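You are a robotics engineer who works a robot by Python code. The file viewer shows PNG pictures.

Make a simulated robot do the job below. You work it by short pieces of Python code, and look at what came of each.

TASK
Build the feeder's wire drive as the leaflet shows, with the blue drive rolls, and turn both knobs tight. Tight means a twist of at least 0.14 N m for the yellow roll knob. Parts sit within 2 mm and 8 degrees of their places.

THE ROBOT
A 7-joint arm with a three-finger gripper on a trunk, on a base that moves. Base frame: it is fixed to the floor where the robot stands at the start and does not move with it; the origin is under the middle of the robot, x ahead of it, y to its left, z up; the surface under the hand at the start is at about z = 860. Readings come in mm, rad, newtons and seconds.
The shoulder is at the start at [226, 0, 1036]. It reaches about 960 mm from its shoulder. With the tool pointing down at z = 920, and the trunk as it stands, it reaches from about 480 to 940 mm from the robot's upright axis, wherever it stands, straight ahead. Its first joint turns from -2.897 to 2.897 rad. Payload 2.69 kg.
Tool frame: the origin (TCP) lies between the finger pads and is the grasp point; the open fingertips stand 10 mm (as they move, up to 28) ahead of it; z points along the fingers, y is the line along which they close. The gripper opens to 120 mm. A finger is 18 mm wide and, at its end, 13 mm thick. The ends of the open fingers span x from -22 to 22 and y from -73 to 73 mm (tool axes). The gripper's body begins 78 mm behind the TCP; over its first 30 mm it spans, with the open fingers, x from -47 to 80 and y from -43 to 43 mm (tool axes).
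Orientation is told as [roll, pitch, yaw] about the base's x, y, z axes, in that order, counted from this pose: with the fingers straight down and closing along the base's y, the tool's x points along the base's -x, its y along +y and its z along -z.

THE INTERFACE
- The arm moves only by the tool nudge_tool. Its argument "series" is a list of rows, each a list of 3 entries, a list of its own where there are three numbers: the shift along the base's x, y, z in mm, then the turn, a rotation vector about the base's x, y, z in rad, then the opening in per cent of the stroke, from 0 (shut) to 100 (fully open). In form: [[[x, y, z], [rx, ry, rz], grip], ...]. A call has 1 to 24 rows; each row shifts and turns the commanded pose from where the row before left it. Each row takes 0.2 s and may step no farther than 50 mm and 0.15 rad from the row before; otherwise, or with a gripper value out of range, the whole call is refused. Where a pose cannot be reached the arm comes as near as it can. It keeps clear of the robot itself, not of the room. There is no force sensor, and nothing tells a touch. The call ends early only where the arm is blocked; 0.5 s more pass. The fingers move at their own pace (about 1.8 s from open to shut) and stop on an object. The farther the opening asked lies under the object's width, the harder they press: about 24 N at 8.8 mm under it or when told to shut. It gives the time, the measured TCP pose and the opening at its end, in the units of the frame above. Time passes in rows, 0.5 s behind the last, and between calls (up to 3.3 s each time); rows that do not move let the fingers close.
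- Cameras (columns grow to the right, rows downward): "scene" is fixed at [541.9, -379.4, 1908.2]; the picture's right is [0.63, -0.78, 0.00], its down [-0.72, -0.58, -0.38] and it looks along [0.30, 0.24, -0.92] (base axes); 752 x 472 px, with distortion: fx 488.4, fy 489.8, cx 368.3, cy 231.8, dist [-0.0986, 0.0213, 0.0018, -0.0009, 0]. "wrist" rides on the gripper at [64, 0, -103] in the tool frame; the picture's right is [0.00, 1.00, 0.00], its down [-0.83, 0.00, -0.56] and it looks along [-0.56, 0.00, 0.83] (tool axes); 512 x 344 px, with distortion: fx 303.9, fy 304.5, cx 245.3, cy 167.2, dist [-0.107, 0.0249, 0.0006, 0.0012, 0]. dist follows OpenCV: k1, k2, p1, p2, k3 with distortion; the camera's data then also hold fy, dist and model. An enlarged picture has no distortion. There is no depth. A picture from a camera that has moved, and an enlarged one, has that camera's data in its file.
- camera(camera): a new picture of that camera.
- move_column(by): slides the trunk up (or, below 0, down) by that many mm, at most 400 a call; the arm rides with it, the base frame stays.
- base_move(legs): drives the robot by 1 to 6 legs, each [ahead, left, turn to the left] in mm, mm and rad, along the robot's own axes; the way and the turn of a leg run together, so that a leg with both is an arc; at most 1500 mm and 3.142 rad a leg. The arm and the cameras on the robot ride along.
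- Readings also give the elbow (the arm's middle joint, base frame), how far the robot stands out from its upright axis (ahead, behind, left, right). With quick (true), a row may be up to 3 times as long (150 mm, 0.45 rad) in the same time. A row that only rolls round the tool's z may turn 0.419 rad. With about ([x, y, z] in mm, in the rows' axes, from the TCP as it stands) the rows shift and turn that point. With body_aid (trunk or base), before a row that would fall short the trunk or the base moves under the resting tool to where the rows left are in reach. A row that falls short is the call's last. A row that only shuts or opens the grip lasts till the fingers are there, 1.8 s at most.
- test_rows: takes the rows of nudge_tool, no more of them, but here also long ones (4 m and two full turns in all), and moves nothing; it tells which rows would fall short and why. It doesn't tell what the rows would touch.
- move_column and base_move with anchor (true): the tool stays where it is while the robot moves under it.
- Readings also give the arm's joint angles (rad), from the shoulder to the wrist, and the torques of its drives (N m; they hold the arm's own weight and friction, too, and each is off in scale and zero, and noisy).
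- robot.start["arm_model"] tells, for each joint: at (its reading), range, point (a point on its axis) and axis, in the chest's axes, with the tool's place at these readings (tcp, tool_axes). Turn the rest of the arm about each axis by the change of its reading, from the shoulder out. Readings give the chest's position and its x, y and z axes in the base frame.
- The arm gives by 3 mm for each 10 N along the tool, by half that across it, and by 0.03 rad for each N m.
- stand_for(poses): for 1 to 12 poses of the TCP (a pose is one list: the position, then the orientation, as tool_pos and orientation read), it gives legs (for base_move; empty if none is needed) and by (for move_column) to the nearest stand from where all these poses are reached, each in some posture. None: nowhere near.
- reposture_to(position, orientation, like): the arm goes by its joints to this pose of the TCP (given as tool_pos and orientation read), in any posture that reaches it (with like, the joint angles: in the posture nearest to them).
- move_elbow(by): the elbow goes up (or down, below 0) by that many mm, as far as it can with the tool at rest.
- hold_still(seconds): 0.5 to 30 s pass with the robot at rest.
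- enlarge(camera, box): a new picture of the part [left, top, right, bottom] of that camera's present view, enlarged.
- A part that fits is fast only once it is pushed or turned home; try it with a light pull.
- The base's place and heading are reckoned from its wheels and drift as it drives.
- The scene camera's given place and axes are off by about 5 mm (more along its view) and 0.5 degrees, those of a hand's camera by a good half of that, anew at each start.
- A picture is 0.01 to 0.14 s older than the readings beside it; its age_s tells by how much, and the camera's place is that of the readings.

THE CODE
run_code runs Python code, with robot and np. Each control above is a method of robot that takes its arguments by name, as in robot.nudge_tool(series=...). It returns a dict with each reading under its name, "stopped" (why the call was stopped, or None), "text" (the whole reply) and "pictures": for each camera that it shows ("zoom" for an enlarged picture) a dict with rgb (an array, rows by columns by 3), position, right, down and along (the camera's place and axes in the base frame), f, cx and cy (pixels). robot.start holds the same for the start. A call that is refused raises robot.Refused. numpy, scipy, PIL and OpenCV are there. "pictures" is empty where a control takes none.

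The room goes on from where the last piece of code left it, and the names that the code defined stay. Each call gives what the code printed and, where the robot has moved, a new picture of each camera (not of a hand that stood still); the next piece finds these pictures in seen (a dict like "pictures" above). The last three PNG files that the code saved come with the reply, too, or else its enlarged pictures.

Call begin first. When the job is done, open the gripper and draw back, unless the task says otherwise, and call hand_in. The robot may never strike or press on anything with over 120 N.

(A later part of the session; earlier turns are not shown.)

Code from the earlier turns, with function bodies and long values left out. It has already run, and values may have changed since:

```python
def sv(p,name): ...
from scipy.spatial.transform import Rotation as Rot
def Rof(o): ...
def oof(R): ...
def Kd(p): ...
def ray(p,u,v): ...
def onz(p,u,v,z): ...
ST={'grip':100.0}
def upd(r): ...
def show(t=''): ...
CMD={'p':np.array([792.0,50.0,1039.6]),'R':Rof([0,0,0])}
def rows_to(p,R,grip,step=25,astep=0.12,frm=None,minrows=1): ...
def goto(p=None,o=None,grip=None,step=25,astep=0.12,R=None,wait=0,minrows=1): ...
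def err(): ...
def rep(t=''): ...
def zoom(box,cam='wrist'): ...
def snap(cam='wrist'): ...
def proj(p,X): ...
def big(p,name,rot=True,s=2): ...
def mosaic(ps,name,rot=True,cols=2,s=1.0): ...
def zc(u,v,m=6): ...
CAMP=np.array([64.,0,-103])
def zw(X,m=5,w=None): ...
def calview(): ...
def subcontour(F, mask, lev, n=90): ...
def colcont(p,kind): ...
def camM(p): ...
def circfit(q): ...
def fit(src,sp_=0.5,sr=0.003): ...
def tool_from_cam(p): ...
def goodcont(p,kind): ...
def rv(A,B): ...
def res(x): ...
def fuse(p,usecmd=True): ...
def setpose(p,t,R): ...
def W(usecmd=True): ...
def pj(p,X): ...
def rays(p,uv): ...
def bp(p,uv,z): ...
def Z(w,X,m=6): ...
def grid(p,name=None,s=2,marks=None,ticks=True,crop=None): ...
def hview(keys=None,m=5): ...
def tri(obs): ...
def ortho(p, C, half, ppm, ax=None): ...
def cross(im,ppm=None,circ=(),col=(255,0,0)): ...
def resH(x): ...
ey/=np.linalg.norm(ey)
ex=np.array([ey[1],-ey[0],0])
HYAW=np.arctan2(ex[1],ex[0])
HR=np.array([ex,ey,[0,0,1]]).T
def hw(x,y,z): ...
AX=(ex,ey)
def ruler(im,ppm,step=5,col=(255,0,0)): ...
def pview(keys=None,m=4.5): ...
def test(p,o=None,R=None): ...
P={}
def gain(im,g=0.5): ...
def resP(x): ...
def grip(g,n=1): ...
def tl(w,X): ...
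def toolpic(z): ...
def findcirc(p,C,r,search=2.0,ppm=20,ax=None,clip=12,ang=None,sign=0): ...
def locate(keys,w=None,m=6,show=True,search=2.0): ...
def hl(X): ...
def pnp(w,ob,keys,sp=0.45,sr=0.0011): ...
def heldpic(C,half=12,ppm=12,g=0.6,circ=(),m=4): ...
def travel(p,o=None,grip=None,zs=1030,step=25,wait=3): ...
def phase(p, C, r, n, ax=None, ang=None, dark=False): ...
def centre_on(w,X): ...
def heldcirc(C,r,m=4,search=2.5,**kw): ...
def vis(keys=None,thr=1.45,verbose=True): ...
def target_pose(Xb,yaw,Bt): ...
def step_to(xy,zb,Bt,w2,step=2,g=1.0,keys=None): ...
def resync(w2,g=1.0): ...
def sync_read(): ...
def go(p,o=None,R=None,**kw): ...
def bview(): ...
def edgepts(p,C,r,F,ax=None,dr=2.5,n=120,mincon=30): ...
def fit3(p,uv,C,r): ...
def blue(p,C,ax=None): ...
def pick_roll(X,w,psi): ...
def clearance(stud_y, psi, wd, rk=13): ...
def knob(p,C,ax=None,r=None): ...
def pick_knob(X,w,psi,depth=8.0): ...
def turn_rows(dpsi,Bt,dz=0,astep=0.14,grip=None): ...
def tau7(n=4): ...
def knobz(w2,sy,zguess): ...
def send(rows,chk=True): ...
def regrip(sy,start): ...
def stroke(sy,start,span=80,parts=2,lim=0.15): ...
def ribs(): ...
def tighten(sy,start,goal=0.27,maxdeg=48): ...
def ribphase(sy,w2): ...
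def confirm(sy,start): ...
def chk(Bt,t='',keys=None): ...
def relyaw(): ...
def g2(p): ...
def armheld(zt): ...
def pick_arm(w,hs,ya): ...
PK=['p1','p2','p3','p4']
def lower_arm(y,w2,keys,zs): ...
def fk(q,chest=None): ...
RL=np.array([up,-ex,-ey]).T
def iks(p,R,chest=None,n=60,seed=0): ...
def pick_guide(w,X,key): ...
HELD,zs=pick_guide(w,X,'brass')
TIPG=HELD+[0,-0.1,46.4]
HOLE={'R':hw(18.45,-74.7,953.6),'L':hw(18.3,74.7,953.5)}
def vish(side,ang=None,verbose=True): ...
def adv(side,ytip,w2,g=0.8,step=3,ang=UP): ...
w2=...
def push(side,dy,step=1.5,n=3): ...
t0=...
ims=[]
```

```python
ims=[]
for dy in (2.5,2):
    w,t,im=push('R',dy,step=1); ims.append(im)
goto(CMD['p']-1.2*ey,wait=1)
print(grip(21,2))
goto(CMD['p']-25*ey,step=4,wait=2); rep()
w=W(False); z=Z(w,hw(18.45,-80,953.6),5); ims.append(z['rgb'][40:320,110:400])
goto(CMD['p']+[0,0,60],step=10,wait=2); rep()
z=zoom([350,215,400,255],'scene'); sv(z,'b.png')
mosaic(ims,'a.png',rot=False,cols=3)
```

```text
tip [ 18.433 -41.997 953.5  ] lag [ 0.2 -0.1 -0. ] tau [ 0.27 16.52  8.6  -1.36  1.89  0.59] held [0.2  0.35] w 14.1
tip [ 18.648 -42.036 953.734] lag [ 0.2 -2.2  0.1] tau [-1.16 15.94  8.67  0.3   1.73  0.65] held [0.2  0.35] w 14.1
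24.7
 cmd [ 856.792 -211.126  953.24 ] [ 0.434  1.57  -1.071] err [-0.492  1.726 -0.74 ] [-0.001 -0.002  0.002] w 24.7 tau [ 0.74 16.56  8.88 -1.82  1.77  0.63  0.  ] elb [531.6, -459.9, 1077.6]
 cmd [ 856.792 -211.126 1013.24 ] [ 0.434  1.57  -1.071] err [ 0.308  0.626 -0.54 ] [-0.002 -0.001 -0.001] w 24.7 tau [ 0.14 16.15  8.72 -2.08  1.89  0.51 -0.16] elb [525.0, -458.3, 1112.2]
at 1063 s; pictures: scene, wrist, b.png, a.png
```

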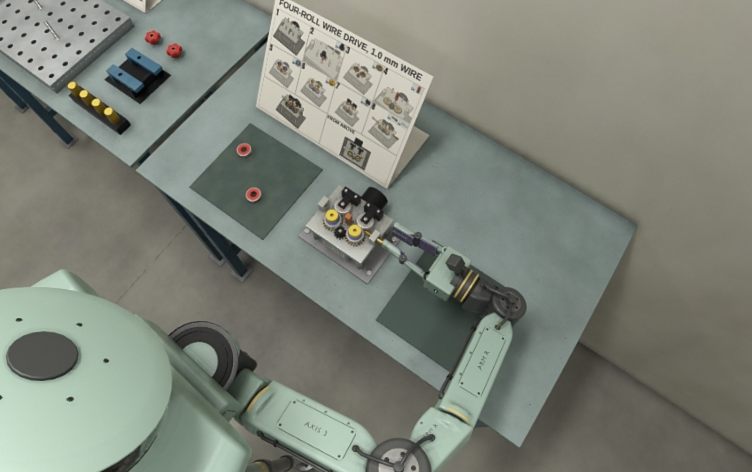

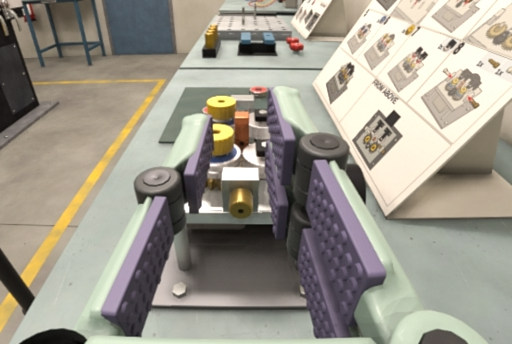

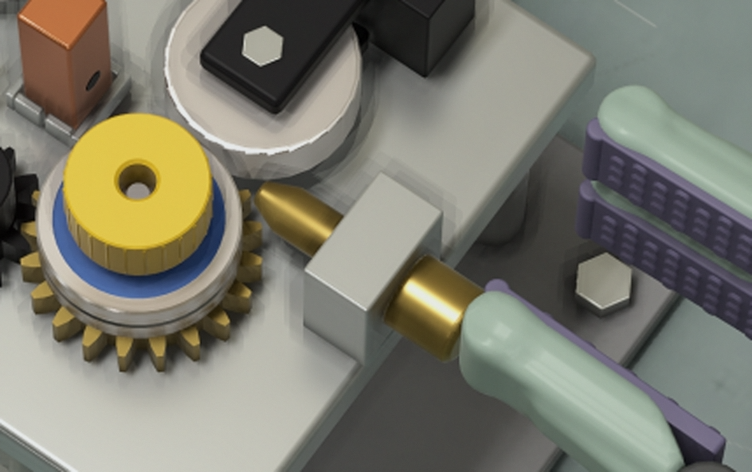

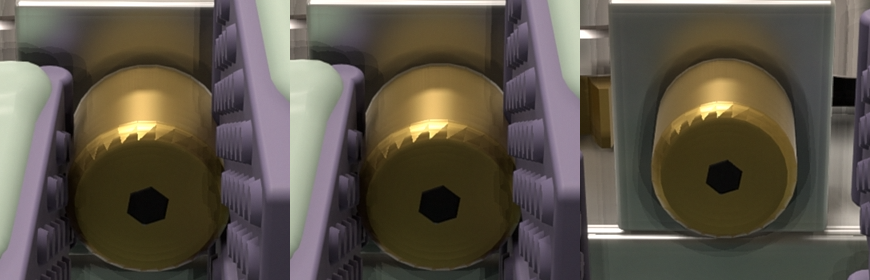

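```python
print(ST['q'])
way=[ST['q'].copy(),np.array([1.3,2.05,-1.7,1.1,-0.3,1.2,-1.2]),np.array([0.95,2.1,-1.3,0.6,-0.6,1.0,-0.6]),np.array([0.7,2.1,0,0.45,0,0.8,0.2]),np.array([0.35,2.1,1.3,0.6,0.7,1.2,0.9]),np.array([0.0,2.0,1.35,1.15,1.05,1.8,1.4])]
HOPS=[]
for a,b in zip(way[:-1],way[1:]):
    n=int(np.ceil(abs(b-a).max()/0.45))
    for k in range(1,n+1):
        q=a+(b-a)*k/n; p,R,pts,_=fk(q); HOPS.append(q); print(q.round(2),'elb',pts[3].round(),'wr',pts[5].round(),'tcp',p.round(),'cam',(p+R@CAMP).round(),'z',R[:,2].round(2),'yaw',oof(R)[2].round(2))
o=iks(np.array([934,-397,931.]),Rof([0,0,0.5]),n=60); o=[q for q in o if q[2]>0 and q[1]>1.6 and q[5]>0]
for q in o: print(q.round(2),fk(q)[2][3].round())
```

```text
[ 1.464  1.798 -1.843  1.663  0.229  1.501 -1.859]
[ 1.38  1.92 -1.77  1.38 -0.04  1.35 -1.53] elb [ 550. -438. 1155.] wr [ 907. -492. 1125.] tcp [ 959. -285. 1026.] cam [ 947. -351. 1127.] z [ 0.22  0.88 -0.42] yaw -1.98
[ 1.3   2.05 -1.7   1.1  -0.3   1.2  -1.2 ] elb [ 572. -411. 1199.] wr [ 914. -514. 1254.] tcp [1045. -383. 1109.] cam [1011. -408. 1222.] z [ 0.56  0.56 -0.62] yaw -2.2
[ 1.12  2.08 -1.5   0.85 -0.45  1.1  -0.9 ] elb [ 619. -379. 1213.] wr [ 938. -473. 1356.] tcp [1117. -359. 1254.] cam [1059. -389. 1356.] z [ 0.76  0.48 -0.43] yaw -2.34
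[ 0.95  2.1  -1.3   0.6  -0.6   1.   -0.6 ] elb [ 658. -340. 1227.] wr [ 940. -446. 1427.] tcp [1148. -343. 1388.] cam [1069. -389. 1468.] z [ 0.88  0.44 -0.17] yaw 3.07
[ 0.87  2.1  -0.87  0.55 -0.4   0.93 -0.33] elb [ 667. -321. 1238.] wr [ 907. -418. 1491.] tcp [1059. -263. 1581.] cam [1000. -368. 1593.] z [0.65 0.66 0.38] yaw 1.76
[ 0.78  2.1  -0.43  0.5  -0.2   0.87 -0.07] elb [ 672. -308. 1246.] wr [ 871. -423. 1525.] tcp [ 923. -294. 1715.] cam [ 929. -401. 1659.] z [0.22 0.55 0.81] yaw 2.08
[0.7  2.1  0.   0.45 0.   0.8  0.2 ] elb [ 677. -299. 1249.] wr [ 853. -447. 1528.] tcp [ 815. -416. 1758.] cam [ 887. -460. 1671.] z [-0.16  0.13  0.98] yaw 2.65
[0.58 2.1  0.43 0.5  0.23 0.93 0.43] elb [ 690. -285. 1246.] wr [ 843. -457. 1525.] tcp [ 714. -534. 1706.] cam [ 821. -496. 1665.] z [-0.55 -0.33  0.77] yaw -3.06
[0.47 2.1  0.87 0.55 0.47 1.07 0.67] elb [ 708. -269. 1238.] wr [ 858. -480. 1491.] tcp [ 726. -665. 1551.] cam [ 800. -575. 1586.] z [-0.56 -0.79  0.26] yaw -2.62
[0.35 2.1  1.3  0.6  0.7  1.2  0.9 ] elb [ 728. -247. 1227.] wr [ 906. -491. 1427.] tcp [ 852. -703. 1340.] cam [ 856. -629. 1436.] z [-0.23 -0.9  -0.37] yaw 0.75
[0.18 2.05 1.33 0.88 0.88 1.5  1.15] elb [ 757. -199. 1210.] wr [ 912. -476. 1384.] tcp [ 861. -619. 1204.] cam [ 840. -587. 1319.] z [-0.21 -0.61 -0.76] yaw 0.6
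[0.   2.   1.35 1.15 1.05 1.8  1.4 ] elb [ 776. -145. 1194.] wr [ 911. -451. 1331.] tcp [ 877. -493. 1102.] cam [ 835. -500. 1215.] z [-0.14 -0.18 -0.97] yaw 0.42
[-0.24  1.92  1.62  1.5   1.22  1.55  1.39] [ 789.  -65. 1160.]
[-0.2   2.13  1.86  1.5   0.98  1.37  1.49] [ 763.  -82. 1220.]
[-0.23  1.97  1.67  1.5   1.16  1.51  1.41] [ 784.  -68. 1174.]
[-0.23  2.01  1.71  1.5   1.12  1.47  1.43] [ 779.  -70. 1186.]
[-0.22  2.06  1.77  1.5   1.07  1.43  1.45] [ 774.  -74. 1199.]
[-0.21  2.11  1.83  1.5   1.01  1.39  1.47] [ 767.  -80. 1213.]
[-0.23  1.95  1.65  1.5   1.18  1.53  1.4 ] [ 786.  -67. 1169.]
at 1063 s; pictures: none, as the robot has not moved
```

```python
way=[ST['q'].copy(),np.array([1.38,1.92,-1.7,1.38,-0.1,1.35,-1.5]),np.array([1.25,1.85,-1.2,1.1,-0.6,1.1,-0.8]),np.array([0.8,1.65,0,0.9,0,0.15,0.2]),np.array([0.2,1.85,1.15,1.1,0.8,1.2,0.9]),np.array([-0.05,2.0,1.35,1.25,1.05,1.75,1.4])]
HOPS=[]
for a,b in zip(way[:-1],way[1:]):
    n=int(np.ceil(abs(b-a).max()/0.42))
    for k in range(1,n+1):
        q=a+(b-a)*k/n; p,R,pts,_=fk(q); HOPS.append(q); print(q.round(2),'elb',pts[3].round(),'wr',pts[5].round(),'tcp',p.round(),'cam',(p+R@CAMP).round(),'z',R[:,2].round(2))
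```

```text
[ 1.38  1.92 -1.7   1.38 -0.1   1.35 -1.5 ] elb [ 551. -438. 1156.] wr [ 910. -482. 1149.] tcp [ 963. -279. 1043.] cam [ 948. -340. 1146.] z [ 0.22  0.86 -0.45]
[ 1.32  1.88 -1.45  1.24 -0.35  1.23 -1.15] elb [ 573. -432. 1152.] wr [ 922. -475. 1236.] tcp [1031. -297. 1128.] cam [ 997. -349. 1232.] z [ 0.47  0.76 -0.46]
[ 1.25  1.85 -1.2   1.1  -0.6   1.1  -0.8 ] elb [ 592. -425. 1148.] wr [ 911. -484. 1308.] tcp [1077. -336. 1233.] cam [1020. -388. 1327.] z [ 0.71  0.63 -0.32]
[ 1.1   1.78 -0.8   1.03 -0.4   0.78 -0.47] elb [ 632. -408. 1137.] wr [ 894. -462. 1380.] tcp [1045. -309. 1476.] cam [ 981. -412. 1487.] z [0.64 0.65 0.41]
[ 0.95  1.72 -0.4   0.97 -0.2   0.47 -0.13] elb [ 668. -388. 1121.] wr [ 869. -484. 1407.] tcp [ 960. -423. 1615.] cam [ 938. -510. 1534.] z [0.39 0.26 0.88]
[0.8  1.65 0.   0.9  0.   0.15 0.2 ] elb [ 701. -366. 1100.] wr [ 861. -531. 1380.] tcp [ 931. -603. 1592.] cam [ 949. -603. 1472.] z [ 0.3  -0.31  0.9 ]
[0.6  1.72 0.38 0.97 0.27 0.5  0.43] elb [ 735. -320. 1121.] wr [ 837. -514. 1409.] tcp [ 770. -608. 1615.] cam [ 860. -563. 1546.] z [-0.28 -0.4   0.87]
[0.4  1.78 0.77 1.03 0.53 0.85 0.67] elb [ 762. -268. 1138.] wr [ 836. -518. 1388.] tcp [ 690. -686. 1465.] cam [ 774. -602. 1491.] z [-0.62 -0.71  0.33]
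[0.2  1.85 1.15 1.1  0.8  1.2  0.9 ] elb [ 781. -210. 1150.] wr [ 876. -513. 1323.] tcp [ 768. -692. 1215.] cam [ 788. -631. 1318.] z [-0.46 -0.76 -0.46]
[0.08 1.92 1.25 1.18 0.92 1.48 1.15] elb [ 783. -169. 1172.] wr [ 886. -480. 1326.] tcp [ 815. -605. 1139.] cam [ 798. -574. 1255.] z [-0.3  -0.53 -0.79]
[-0.05  2.    1.35  1.25  1.05  1.75  1.4 ] elb [ 778. -129. 1194.] wr [ 897. -445. 1321.] tcp [ 870. -488. 1091.] cam [ 823. -493. 1203.] z [-0.12 -0.18 -0.98]
at 1063 s; pictures: none, as the robot has not moved
```

```python
goto(CMD['p']+np.array([10,-50,50]),step=15)
def hop(q):
    p,R,_,_=fk(q)
    r=upd(robot.reposture_to(position=p.tolist(),orientation=oof(R).tolist(),like=q.tolist()))
    print('t',r['time'],'q',ST['q'].round(2),'dq',abs(ST['q']-q).max().round(2),'tcp',ST['p'],'elb',r['elbow'],r['stopped'])
    CMD['p']=p.copy(); CMD['R']=R.copy()
    return abs(ST['q']-q).max()
for q in HOPS[:4]:
    if hop(q)>0.35: print('deviates'); break
```

```text
t 1065.2 q [ 1.38  1.89 -1.66  1.38 -0.15  1.36 -1.47] dq 0.05 tcp [ 962.9 -278.3 1043.1] elb [551.7, -440.9, 1144.2] None
t 1066.2 q [ 1.31  1.85 -1.41  1.24 -0.41  1.24 -1.11] dq 0.06 tcp [1031.8 -296.3 1127.2] elb [577.3, -432.0, 1142.4] None
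t 1067.2 q [ 1.28  1.94 -1.35  1.1  -0.39  1.06 -0.9 ] dq 0.21 tcp [1077.  -334.5 1233.2] elb [580.4, -419.9, 1176.4] None
t 1068.9 q [ 1.09  1.78 -0.78  1.03 -0.43  0.79 -0.45] dq 0.03 tcp [1045.4 -307.5 1476.1] elb [634.5, -408.9, 1133.1] None
at 1069 s; pictures: scene, wrist
```

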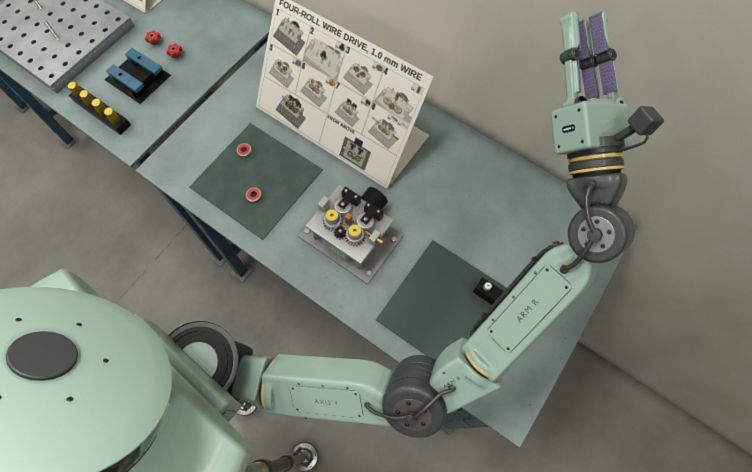

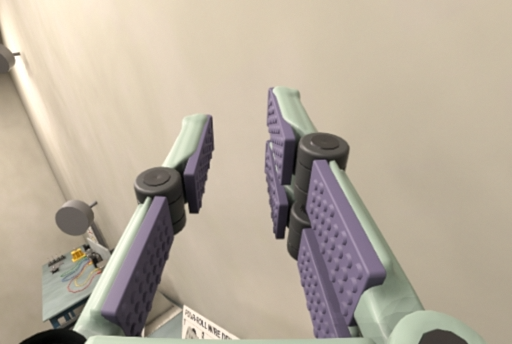

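```python
ims=[]
for q in HOPS[4:]:
    d=hop(q); ims.append(snap())
    if d>0.5: print('deviates'); break
mosaic(ims,'a.png',rot=False,cols=4,s=0.5)
```

```text
t 1071.0 q [ 0.95  1.72 -0.4   0.96 -0.2   0.47 -0.13] dq 0.01 tcp [ 958.9 -421.7 1617.1] elb [667.6, -386.2, 1124.6] None
t 1072.2 q [ 0.82  1.66 -0.04  0.89  0.11  0.16  0.13] dq 0.11 tcp [ 930.7 -604.6 1594.4] elb [694.9, -368.4, 1101.7] None
t 1073.7 q [0.61 1.72 0.38 0.96 0.28 0.49 0.43] dq 0.01 tcp [ 769.5 -608.5 1616.1] elb [732.4, -322.3, 1122.3] None
t 1075.0 q [0.39 1.78 0.78 1.04 0.52 0.84 0.68] dq 0.01 tcp [ 690.  -686.2 1464. ] elb [763.6, -267.3, 1139.1] None
t 1076.5 q [0.21 1.85 1.14 1.08 0.8  1.22 0.9 ] dq 0.02 tcp [ 769.1 -691.3 1217.5] elb [778.3, -210.8, 1149.0] None
t 1078.2 q [0.08 1.92 1.24 1.17 0.94 1.49 1.15] dq 0.01 tcp [ 815.7 -605.1 1139.7] elb [785.2, -172.3, 1172.5] None
t 1079.2 q [-0.05  1.99  1.34  1.25  1.06  1.76  1.4 ] dq 0.01 tcp [ 870.  -488.1 1090.4] elb [776.5, -129.8, 1190.6] None
at 1079 s; pictures: scene, wrist, a.png
```

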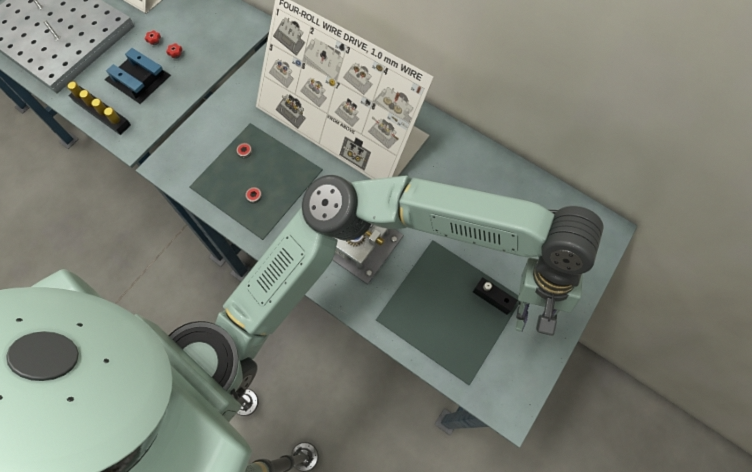

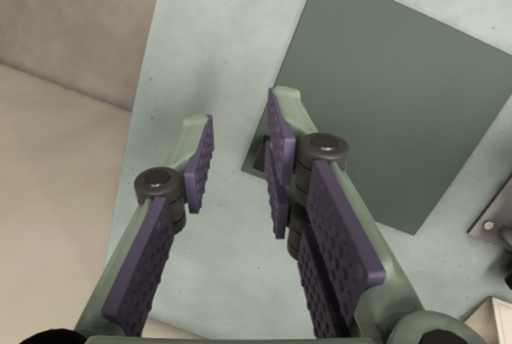

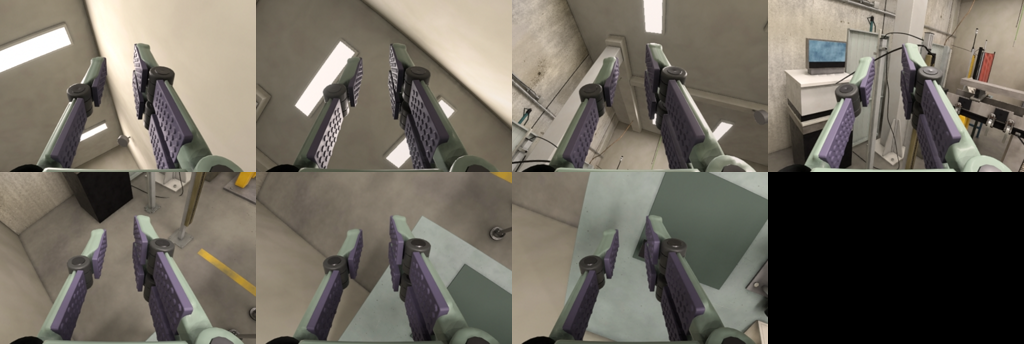

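```python
sync_read()
go([*P['white'][:2],1030],[0,0,0.4],grip=24,wait=1); rep()
go([*P['white'][:2],960],[0,0,0.4],step=15,wait=3); rep(); print(ST['q'])
w=W(False); resync(w); z=Z(w,P['white']+[0,0,-5],5)
X,sc=findcirc(z,P['white'],1.75,4,sign=1); print(X,sc,tl(w,X))
mosaic([z['rgb'],ruler(cross(ortho(z,X,11,15),15,[1.75,7.5]),15)],'a.png',rot=False,cols=2)
```

```text
cmd [ 934.027 -397.186 1030.047] [0.  0.  0.4] err [ 1.973 -0.614  1.853] [ 0.002 -0.003  0.001] w 28.9 tau [ 0.72 19.02 -9.71 -3.51  0.1   0.07 -0.1 ] elb [784.0, -77.5, 1178.6]
 cmd [ 934.027 -397.186  960.047] [0.  0.  0.4] err [0.773 1.186 0.853] [ 0.002 -0.003  0.001] w 28.9 tau [  0.49  19.42 -10.97  -3.3    0.04   0.05  -0.02] elb [794.0, -67.1, 1146.3]
[-0.227  1.878  1.494  1.461  1.274  1.679  1.477]
[ 933.776 -396.754  914.03 ] 3.1702197850494915 [ 0.938  0.025 46.927]
at 1083 s; pictures: scene, wrist, a.png
```

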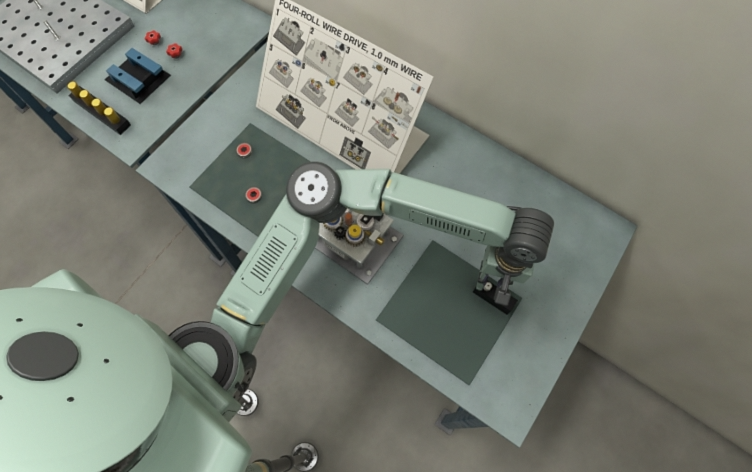

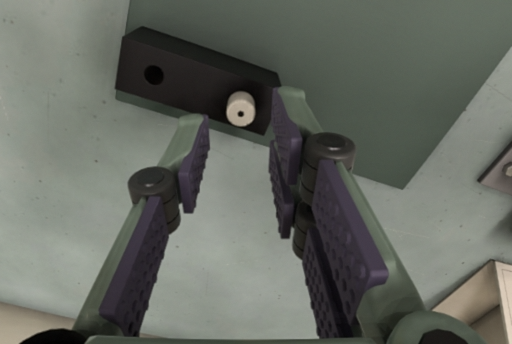

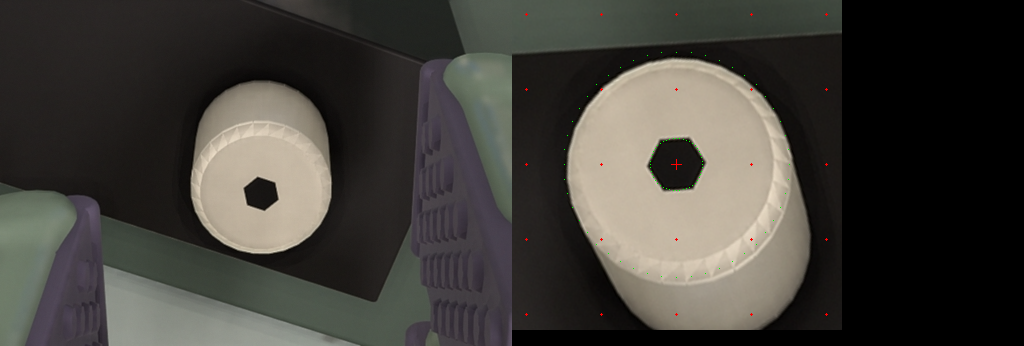

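```python
HELD,zs=pick_guide(w,X,'white')
```

```text
[-0.221  0.545 32.999] 3.0533988623712816
 cmd [ 933.642 -396.337  930.759] [ 0.001 -0.001  0.402] err [ 0.058 -0.363 -0.459] [ 0.002 -0.002 -0.001] w 28.9 tau [  0.52  18.47 -10.45  -2.52   0.09  -0.04  -0.14] elb [796.5, -64.3, 1132.0]
[ 0.2   -0.5   16.535] 3.1923479539549473
13.8
 cmd [ 933.642 -396.337  930.759] [ 0.001 -0.001  0.402] err [ 0.058 -0.463 -0.559] [ 0.002 -0.002 -0.001] w 13.8 tau [  0.31  18.88 -10.76  -2.93   0.06   0.06  -0.03] elb [796.5, -64.3, 1132.0]
 cmd [ 933.642 -396.337  934.759] [ 0.001 -0.001  0.402] err [-0.842 -0.763 -0.659] [ 0.002 -0.002 -0.001] w 13.8 tau [  0.63  18.49 -10.36  -3.12   0.13   0.07  -0.04] elb [796.4, -64.5, 1136.2]
 cmd [ 933.642 -396.337  950.759] [ 0.001 -0.001  0.402] err [-0.342 -0.963 -0.259] [0.001 0.    0.   ] w 13.8 tau [  0.74  19.04 -10.67  -3.25   0.15   0.16  -0.03] elb [794.6, -67.6, 1143.5]
 cmd [ 933.642 -396.337  980.759] [ 0.001 -0.001  0.402] err [-0.342 -0.563 -1.259] [ 0.001 -0.001  0.001] w 13.8 tau [  0.56  19.1  -10.42  -3.57   0.02   0.05  -0.04] elb [792.2, -71.2, 1156.1]
[ 0.2    0.4   16.535] 3.087796573686737
at 1091 s; pictures: scene, wrist, a.png
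```

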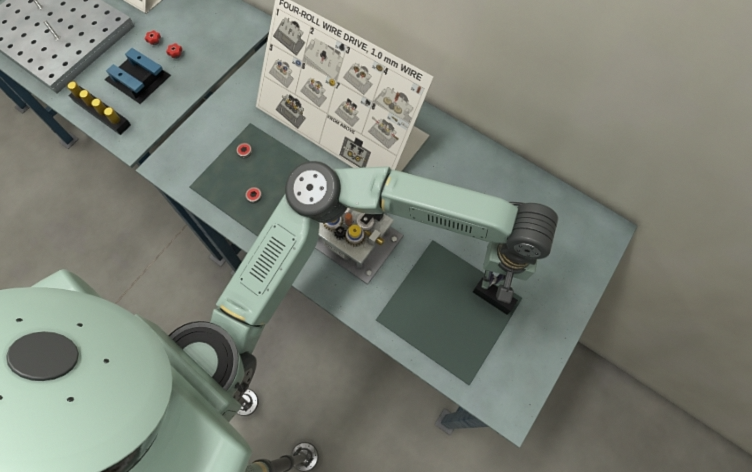

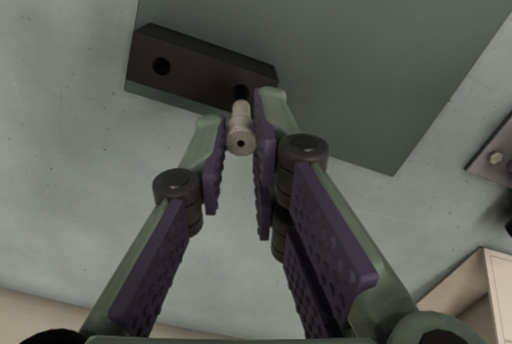

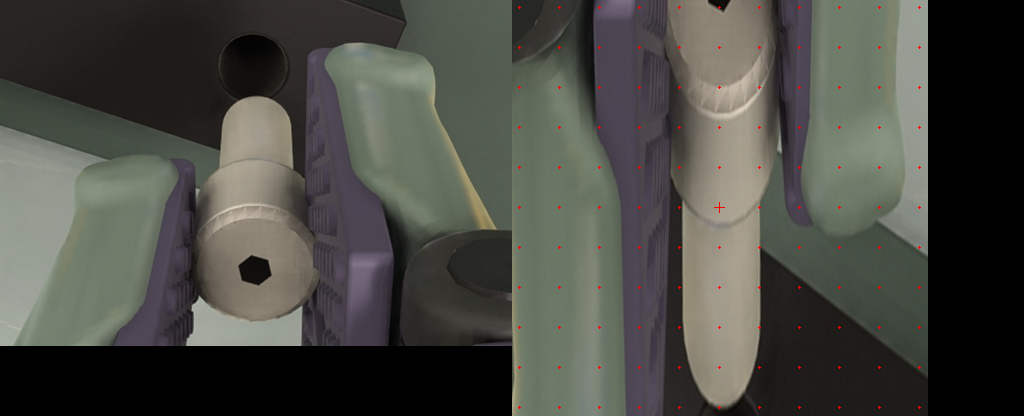

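```python
TIPG=HELD+[0,-0.25,46.4]
go([*CMD['p'][:2],1070],step=15); rep()
go([850,-200,1075],[0,0,0.9],step=20); rep(); print(ST['q'])
go(hw(18.4,170,1070),[0,0,HYAW+np.pi/2],step=20); rep(); print(ST['q'])
print(test(hw(18.4,170,1050),R=RL))
Rm=Rot.from_rotvec(0.5*rv(RL,CMD['R'])).as_matrix()@CMD['R']
go(hw(18.4,170,1060),R=Rm,astep=0.08,wait=1); rep(); print(ST['q'])
go(hw(18.4,170,1050),R=RL,astep=0.08,wait=2); rep(); print(ST['q'])
if ST['r']['elbow'][2]<1110:
    upd(robot.move_elbow(by=1130-ST['r']['elbow'][2])); rep(); print(ST['q'])
```

```text
cmd [ 933.642 -396.337 1069.959] [ 0.001 -0.001  0.402] err [1.058 0.637 0.641] [ 0.002 -0.003  0.001] w 13.8 tau [ 0.45 18.68 -9.39 -3.07  0.13  0.   -0.08] elb [779.3, -92.4, 1194.2]
 cmd [ 850.042 -200.037 1074.959] [-0.  -0.   0.9] err [-0.242 -0.163 -0.859] [-0.002  0.003  0.002] w 13.8 tau [-0.01 12.42 -8.78 -5.2   0.09  0.09 -0.02] elb [687.0, 105.8, 1209.6]
[-0.852  2.03   1.155  1.848  0.998  1.799  1.077]
 cmd [ 838.242   87.463 1069.959] [-0.    -0.     1.633] err [ 0.358  0.237 -1.259] [0.002 0.001 0.005] w 13.8 tau [ 0.97 14.91 -9.41 -4.15  0.14  0.02 -0.07] elb [526.6, 216.9, 1179.4]
[-1.447  1.929  1.141  1.773  1.112  1.89   1.023]
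every row is in reach
 cmd [ 838.242   87.463 1059.959] [-0.001  0.785  1.632] err [ 0.058 -0.763 -0.159] [-0.002 -0.002  0.002] w 13.8 tau [  1.17  16.95 -10.01  -1.3   -1.18  -0.4   -0.07] elb [500.9, 246.9, 1068.0]
[-1.52   1.607  1.121  1.587  0.723  1.78   1.147]
 cmd [ 838.242   87.463 1049.959] [ 1.781  1.571 -2.869] err [-1.342 -0.363 -0.859] [-0.002 -0.002  0.001] w 13.8 tau [ 0.63 18.36 -9.29  2.22 -1.47 -0.63 -0.07] elb [498.4, 230.1, 917.8]
[-1.527  1.197  1.107  1.52   0.382  1.682  1.159]
 cmd [ 838.242   87.463 1049.959] [ 1.781  1.571 -2.869] err [-1.042 -0.163 -1.259] [0.002 0.003 0.003] w 13.8 tau [ 0.58 17.4  -9.94 -3.09 -1.56  0.46 -0.1 ] elb [483.1, 235.8, 1137.5]
[-1.576  1.887  1.887  1.52  -0.318  1.66   1.852]
at 1106 s; pictures: scene, wrist
```

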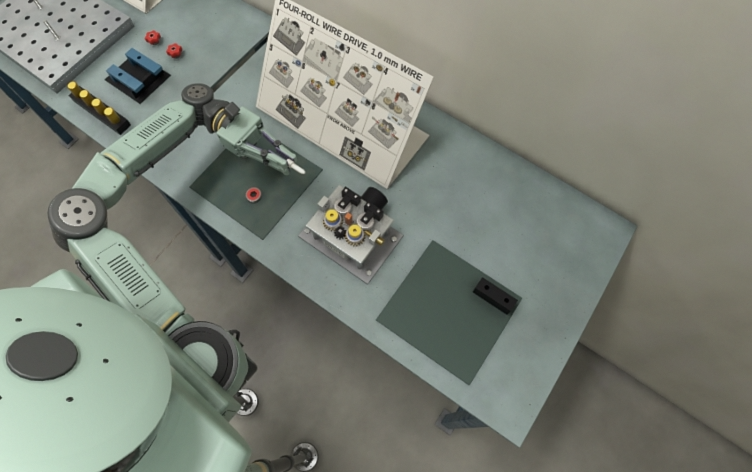

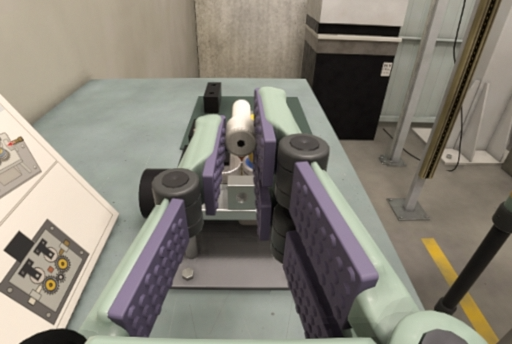

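```python
HOLE['L']=hw(18.3,74.4,953.6)
go(hw(18.4,170,1000),step=12,wait=1); rep()
go(hw(18.4,170,953.8),step=8,wait=3); rep(); print(ST['q'])
ims=[]
w2,im,sc=vish('L'); resync(w2); ims.append(im)
go(CMD['p'],R=RL)
for yt in (92,84,79):
    w2,im,sc=adv('L',yt,w2); ims.append(im)
    if sc<1.3: print('weak'); break
w_=setpose(snap(),np.zeros(3),np.eye(3)); zs2=Z(w_,HELD+[0,0,25],4)
mosaic([zs['rgb'][60:330,130:400],zs2['rgb'][60:330,130:400]]+ims,'a.png',rot=False,cols=6)
```

```text
cmd [838.242  87.463 999.959] [ 1.781  1.571 -2.869] err [-0.742  1.337 -1.259] [0.    0.004 0.001] w 13.8 tau [  0.25  17.96 -10.53  -2.38  -1.49   0.47  -0.01] elb [488.1, 242.0, 1115.6]
 cmd [838.242  87.463 953.759] [ 1.781  1.571 -2.869] err [ 0.858 -0.863 -1.259] [0.003 0.005 0.004] w 13.8 tau [  0.4   18.97 -10.2   -1.75  -1.61   0.7   -0.07] elb [495.7, 244.6, 1085.6]
[-1.539  1.745  1.991  1.492 -0.197  1.63   1.965]
hole [ 0.05  0.   -0.15] 1.96 tip [ 18.788 106.556 953.032] rot [3.243 4.384 2.654] t-cmd [ 0.401 -0.508 -0.706] tau [  0.4   18.97 -10.2   -1.75  -1.61   0.7 ]
hole [0.95 0.   0.25] 2.26 tip [ 17.875  91.629 953.077] rot [2.076 3.138 2.908] t-cmd [-0.498 -0.356 -0.534] tau [  0.46  18.13 -10.27  -2.32  -1.63   0.66]
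hole [0.35 0.   0.6 ] 2.38 tip [ 18.547  84.388 954.75 ] rot [-5.175 -2.013  0.721] t-cmd [-0.038  0.065  0.264] tau [  0.46  17.66 -10.26  -1.98  -1.63   0.69]
hole [0.1  0.   1.05] 2.5 tip [ 17.61   79.318 953.492] rot [-3.975 -1.699  1.58 ] t-cmd [-0.812  0.344 -0.017] tau [  0.39  17.4  -10.19  -1.88  -1.57   0.72]
at 1113 s; pictures: scene, wrist, a.png
```

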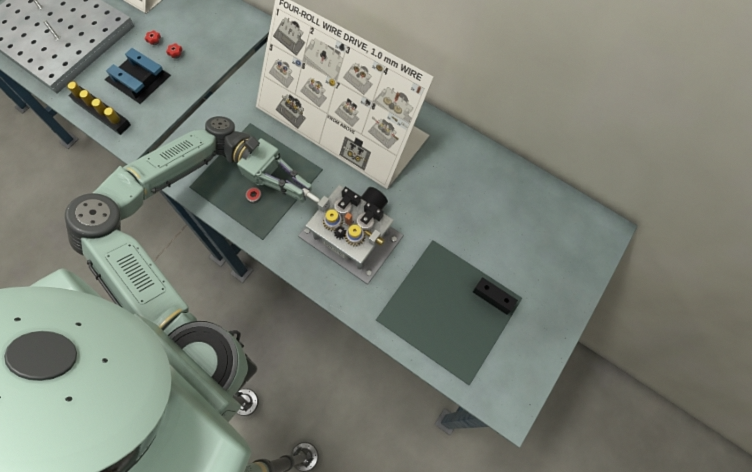

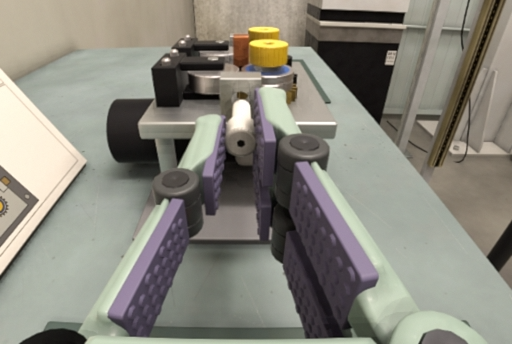

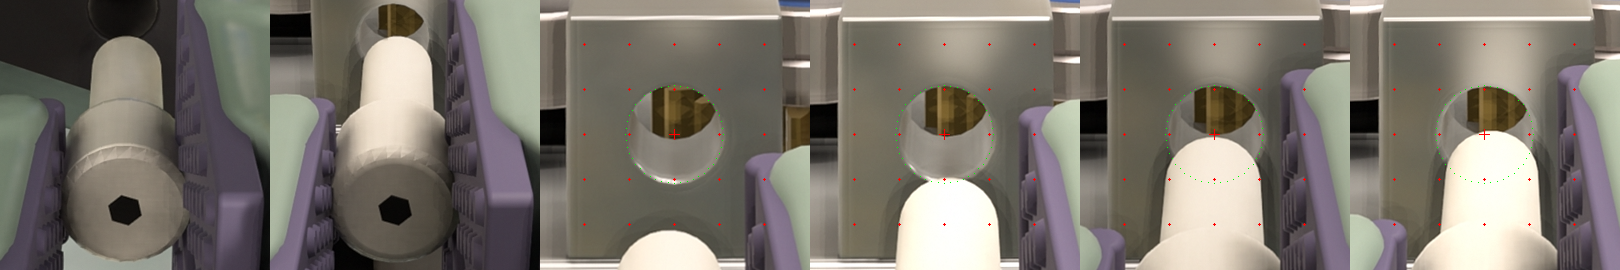

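```python
resync(w2); ims=[]; t0=None
goto(CMD['p']+0.4*ex)
for dy in (4,4,4,4,5,5,5,2,2):
    w,t,im=push('L',dy); ims.append(im)
    if t0 is None: t0=t
    if abs(t[0]-t0[0])>2.0: print('resist'); break
mosaic(ims[-5:],'a.png',rot=False,cols=5)
```

```text
tip [ 18.609  74.95  953.656] lag [ 0.7 -0.3  0.1] tau [  0.47  17.42 -10.29  -1.81  -1.58   0.64] held [0.15 0.45] w 13.8
tip [ 18.185  70.978 954.784] lag [ 0.4 -0.3  1.2] tau [  0.45  17.2  -10.08  -2.2   -1.55   0.69] held [0.15 0.4 ] w 13.8
tip [ 18.233  67.662 953.801] lag [0.5 0.4 0.2] tau [  0.52  17.22 -10.19  -2.18  -1.5    0.64] held [0.15 0.4 ] w 13.8
tip [ 18.007  63.222 954.642] lag [ 0.4 -0.1  1.1] tau [  0.47  17.41 -10.19  -1.96  -1.6    0.69] held [0.15 0.4 ] w 13.8
tip [ 18.384  57.102 954.12 ] lag [ 0.7 -1.2  0.6] tau [  0.45  16.92 -10.34  -1.99  -1.59   0.67] held [0.15 0.4 ] w 13.8
tip [ 18.165  52.301 953.387] lag [ 0.5 -1.  -0.2] tau [  0.68  17.25 -10.24  -1.89  -1.55   0.64] held [0.15 0.4 ] w 13.8
tip [ 19.497  47.503 953.912] lag [ 1.8 -0.7  0.4] tau [  0.39  16.82 -10.17  -1.75  -1.52   0.65] held [0.15 0.4 ] w 13.8
tip [ 17.949  45.275 952.97 ] lag [ 0.3 -1.  -0.6] tau [  0.57  16.88 -10.21  -1.81  -1.53   0.65] held [0.15 0.4 ] w 13.8
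tip [ 17.143  43.733 953.222] lag [-0.5 -0.5 -0.3] tau [  0.56  16.64 -10.01  -1.43  -1.42   0.85] held [0.15 0.4 ] w 13.8
at 1132 s; pictures: scene, wrist, a.png
```

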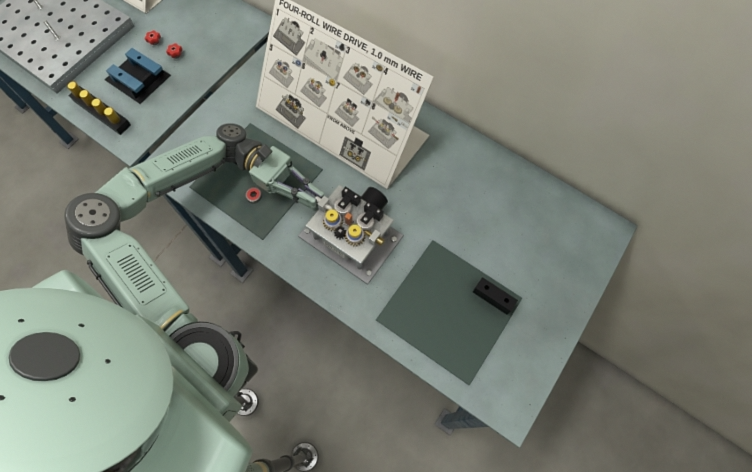

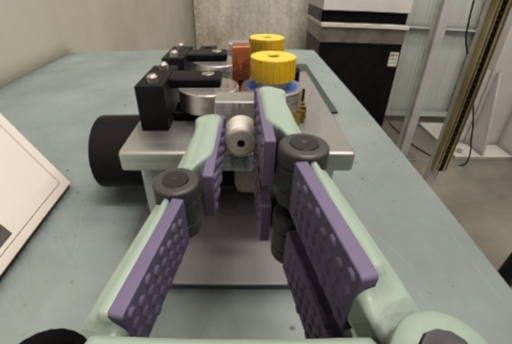

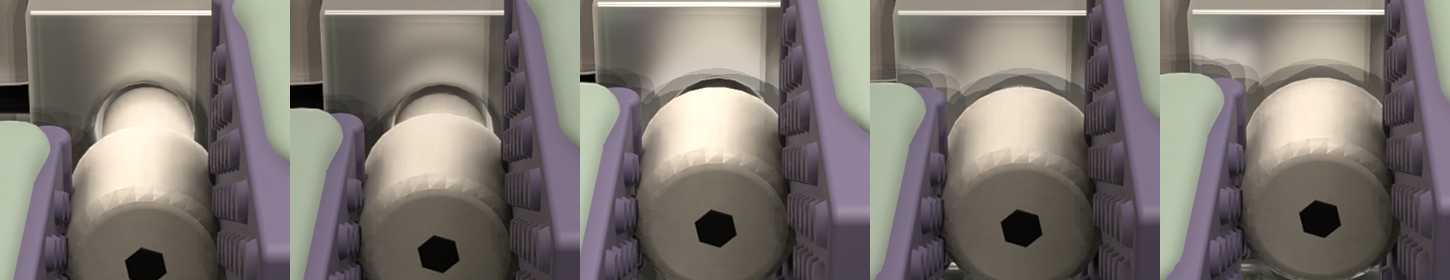

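```python
ims=[]; ok=False
for dy in (1.5,1.5,1.5,1.5,1.5):
    w,t,im=push('L',dy,step=1); ims.append(im)
    if abs(t[0]-t0[0])>3.0: print('resist'); ok=True; break
if ok:
    lag=(HR.T@(w['t']-CMD['p']))[1]
    goto(CMD['p']+(lag-0.6)*ey,step=1,wait=1); rep()
    print(grip(21,2))
    goto(CMD['p']+25*ey,step=4,wait=2); rep()
    w=W(False); z=Z(w,hw(18.45,80,953.6),5); ims.append(z['rgb'][40:320,110:400])
    goto(CMD['p']+[0,0,90],step=10,wait=2); rep()
mosaic(ims[-4:],'a.png',rot=False,cols=4)
z=zoom([295,175,405,260],'scene'); sv(z,'b.png')
```

```text
tip [ 18.446  42.565 953.866] lag [ 0.6 -0.2  0.3] tau [  0.98  16.58 -10.28  -1.1   -1.45   0.77] held [0.15 0.4 ] w 13.8
tip [ 18.324  42.518 953.812] lag [0.7 1.3 0.3] tau [  2.35  16.27 -10.65   0.03  -1.59   0.48] held [0.15 0.4 ] w 13.8
tip [ 18.456  42.532 953.82 ] lag [0.6 2.8 0.3] tau [  3.42  15.95 -10.73   0.83  -1.52   0.55] held [0.15 0.4 ] w 13.8
tip [ 18.45   42.49  953.814] lag [0.6 4.3 0.3] tau [  4.21  15.74 -10.87   1.88  -1.39   0.57] held [0.15 0.4 ] w 13.8
resist
 cmd [841.731  22.399 953.036] [-3.058  1.57  -1.424] err [0.869 1.401 0.264] [-0.003 -0.001 -0.001] w 13.8 tau [  1.46  16.07 -10.4   -0.22  -1.47   0.69  -0.07] elb [496.5, 242.8, 1094.6]
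25.4
 cmd [840.131  47.399 953.036] [-3.058  1.57  -1.424] err [1.869 2.001 0.564] [-0.003 -0.001 -0.002] w 25.4 tau [  0.62  16.93 -10.02  -1.5   -1.6    0.62  -0.06] elb [492.0, 244.3, 1089.4]
 cmd [ 840.131   47.399 1043.036] [-3.058  1.57  -1.424] err [ 0.169 -1.099  0.964] [-0.003 -0.001 -0.001] w 25.4 tau [  0.83  16.1  -10.14  -3.14  -1.74   0.48  -0.07] elb [480.7, 234.5, 1141.8]
at 1146 s; pictures: scene, wrist, a.png, b.png
```

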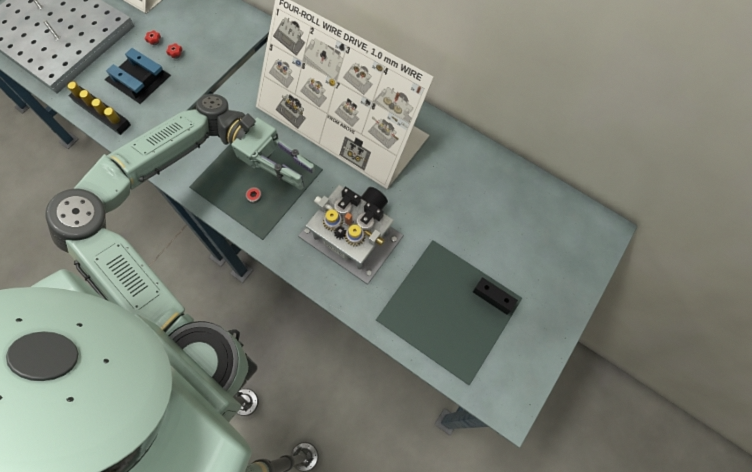

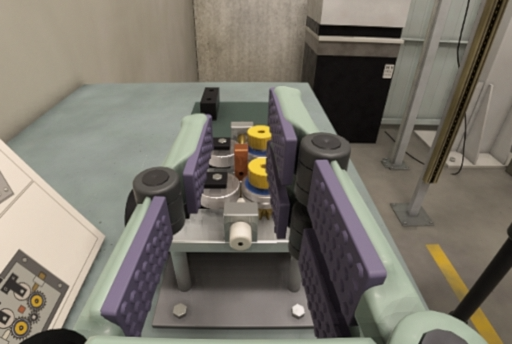

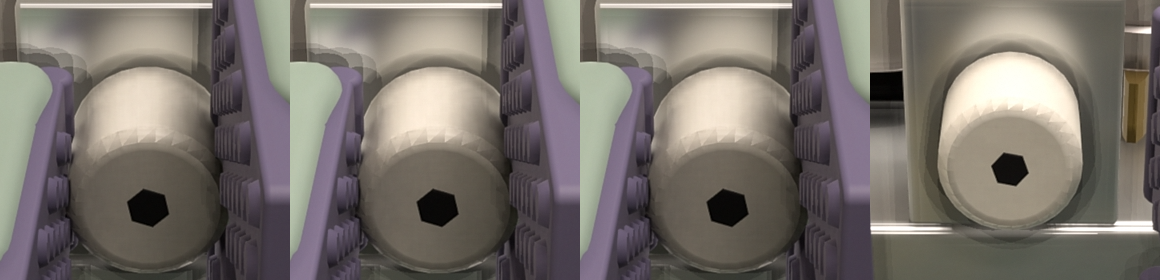

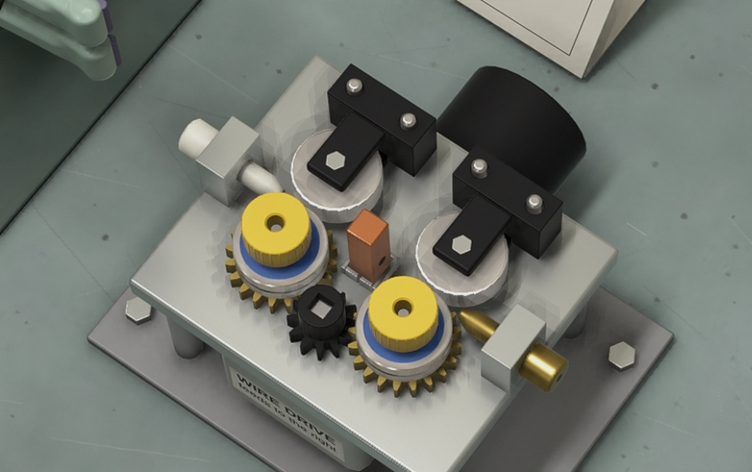

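```python
sync_read()
go(hw(18.4,170,1070),R=RL,step=15)
go(hw(18.4,170,1075),R=Rm,astep=0.1); rep()
go(hw(10,150,1060),[0,0,HYAW+np.pi/2],astep=0.1); rep()
go([830,0,1050],[0,0,0.4],grip=100); rep()
go([870,-80,1035],[0,0.3,0.06],wait=3); rep()
w2=vis(PK); resync(w2)
zL=Z(w2,hw(18.4,70,953.5),4); zR=Z(w2,hw(18.4,-70,953.5),4); zA=Z(w2,hw(25,0,958),1.7)
ims=[ruler(ortho(zL,hw(18.4,70,953.5),26,9,AX),9),ruler(ortho(zR,hw(18.4,-70,953.5),26,9,AX),9),ruler(ortho(Z(w2,hw(18.45,0,970),5),hw(18.45,0,977.3),13,18,AX),18)]
mosaic(ims,'a.png',rot=False,cols=3); big(zA,'b.png')
print(knobz(w2,30,976.8),knobz(w2,-30,976.8))
```

```text
cmd [ 838.256   87.404 1075.021] [-0.     0.785  1.633] err [-0.256  1.496 -0.021] [ 0.004 -0.001 -0.001] w 25.4 tau [  0.05  16.37 -10.13  -3.27  -1.18  -0.29  -0.03] elb [474.6, 225.3, 1166.6]
 cmd [ 831.056   67.004 1060.021] [-0.    -0.     1.633] err [-0.156  1.496 -0.821] [ 0.005 -0.003  0.004] w 25.4 tau [ 0.22 13.29 -9.65 -4.96  0.    0.01 -0.02] elb [516.4, 211.5, 1192.9]
 cmd [ 829.956    0.004 1050.021] [-0.  -0.   0.4] err [ 1.344  1.796 -1.721] [ 0.003 -0.001 -0.003] w 119.8 tau [ 0.52 13.63 -9.62 -5.01  0.08  0.21 -0.13] elb [560.2, 207.7, 1169.9]
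 cmd [ 869.956  -79.996 1035.021] [-0.    0.3   0.06] err [-0.056  0.796 -0.021] [ 0.001 -0.001 -0.003] w 119.8 tau [ -0.01  15.55 -10.3   -3.3   -0.19   0.26  -0.13] elb [666.6, 150.0, 1170.2]
vis p1:2.0 p2:2.2 p3:2.4 p4:2.1 res 0.04 t-cmd [ 0.201  1.329 -0.183] o [0.    0.299 0.058]
(np.float64(978.4425228988994), np.float64(0.04484283989282187), np.float64(12.985199949845242)) (np.float64(976.5492265154443), np.float64(0.05388233184155749), np.float64(12.990043240306896))
at 1156 s; pictures: scene, wrist, a.png, b.png
```

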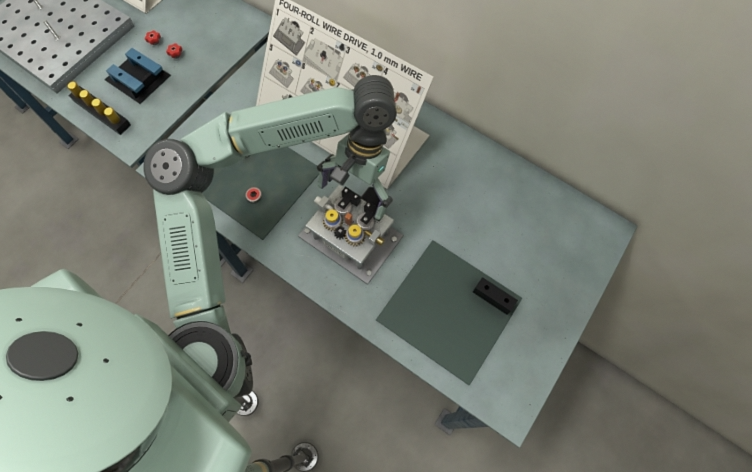

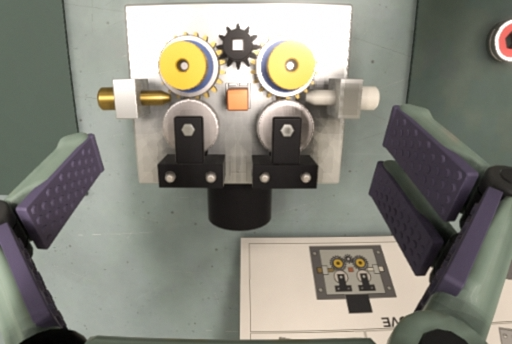

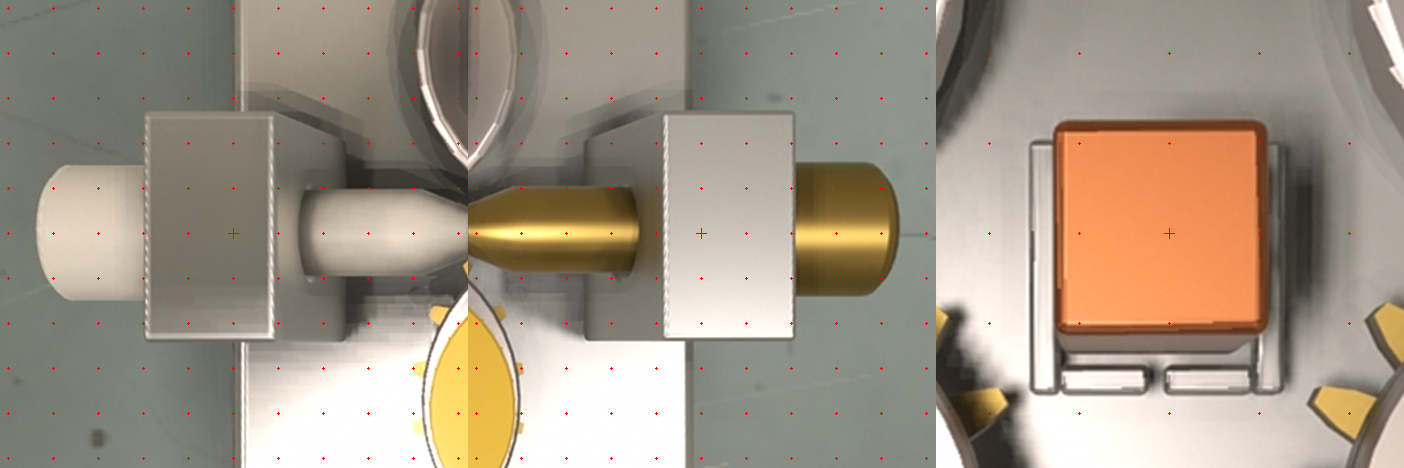

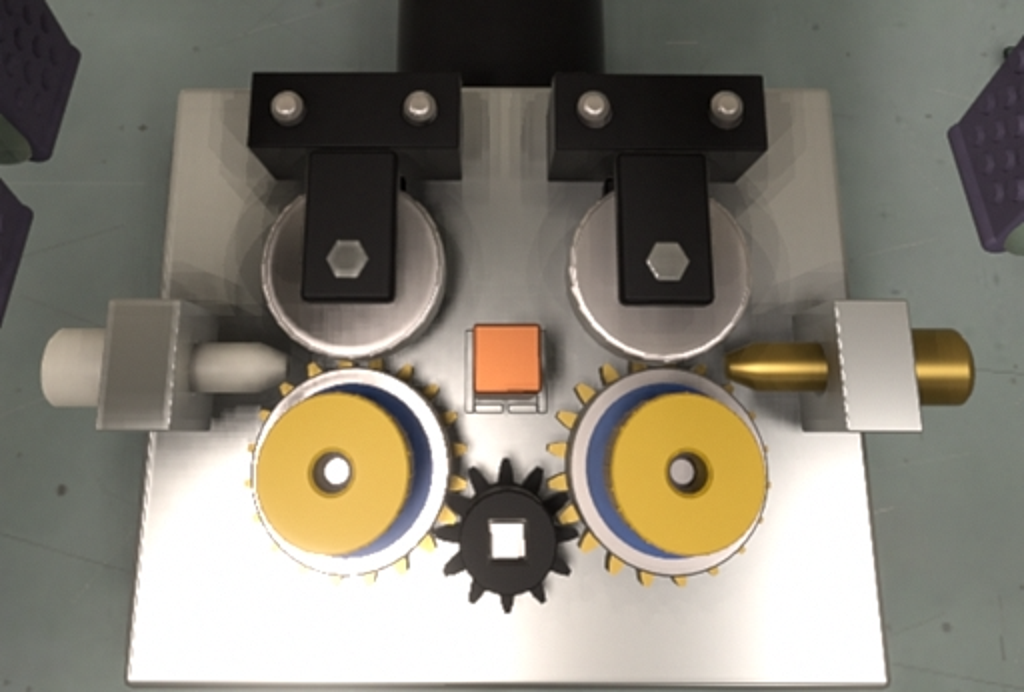

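```python
go([800,-80,1035],[0,0,0.06])
go([770,-82,1020],[0,-0.35,0.06],wait=3); rep()
w2=vis(PK); resync(w2)
print(knobz(w2,30,976.8),knobz(w2,-30,976.8))
big(Z(w2,hw(10,0,958),1.9),'b.png')
ims=[]
for y in (75,-75):
    go(hw(10,y,1030),[0,0,HYAW],wait=3); w2=vis(PK); resync(w2)
    ims.append(ruler(ortho(Z(w2,hw(18.4,y,953.5),5),hw(18.4,y,953.5),20,11,AX),11))
mosaic(ims,'a.png',rot=False)
```

```text
cmd [ 769.957  -81.966 1020.038] [ 0.   -0.35  0.06] err [ 0.443 -0.734 -0.638] [-0.001 -0.004 -0.   ] w 119.8 tau [ 1.03  9.64 -7.23 -6.14  0.57 -0.1   0.02] elb [522.4, 221.6, 1158.1]
vis p1:2.0 p2:2.0 p3:1.8 p4:1.8 -p3 res 0.02 t-cmd [ 0.433  0.052 -0.663] o [-0.001 -0.353  0.06 ]
(np.float64(977.1034904732096), np.float64(0.009171684260314898), np.float64(13.034921978111365)) (np.float64(977.300404219722), np.float64(0.023154608423229722), np.float64(13.075299529213826))
vis p1:1.9 p2:2.1 p3:2.6 res 0.11 t-cmd [-0.808 -0.091  0.651] o [ 0.004 -0.002  0.063]
vis p3:2.5 p4:2.5 res 0.05 t-cmd [ 1.253  0.07  -0.955] o [ 0.005 -0.003  0.065]
at 1161 s; pictures: scene, wrist, b.png, a.png
```

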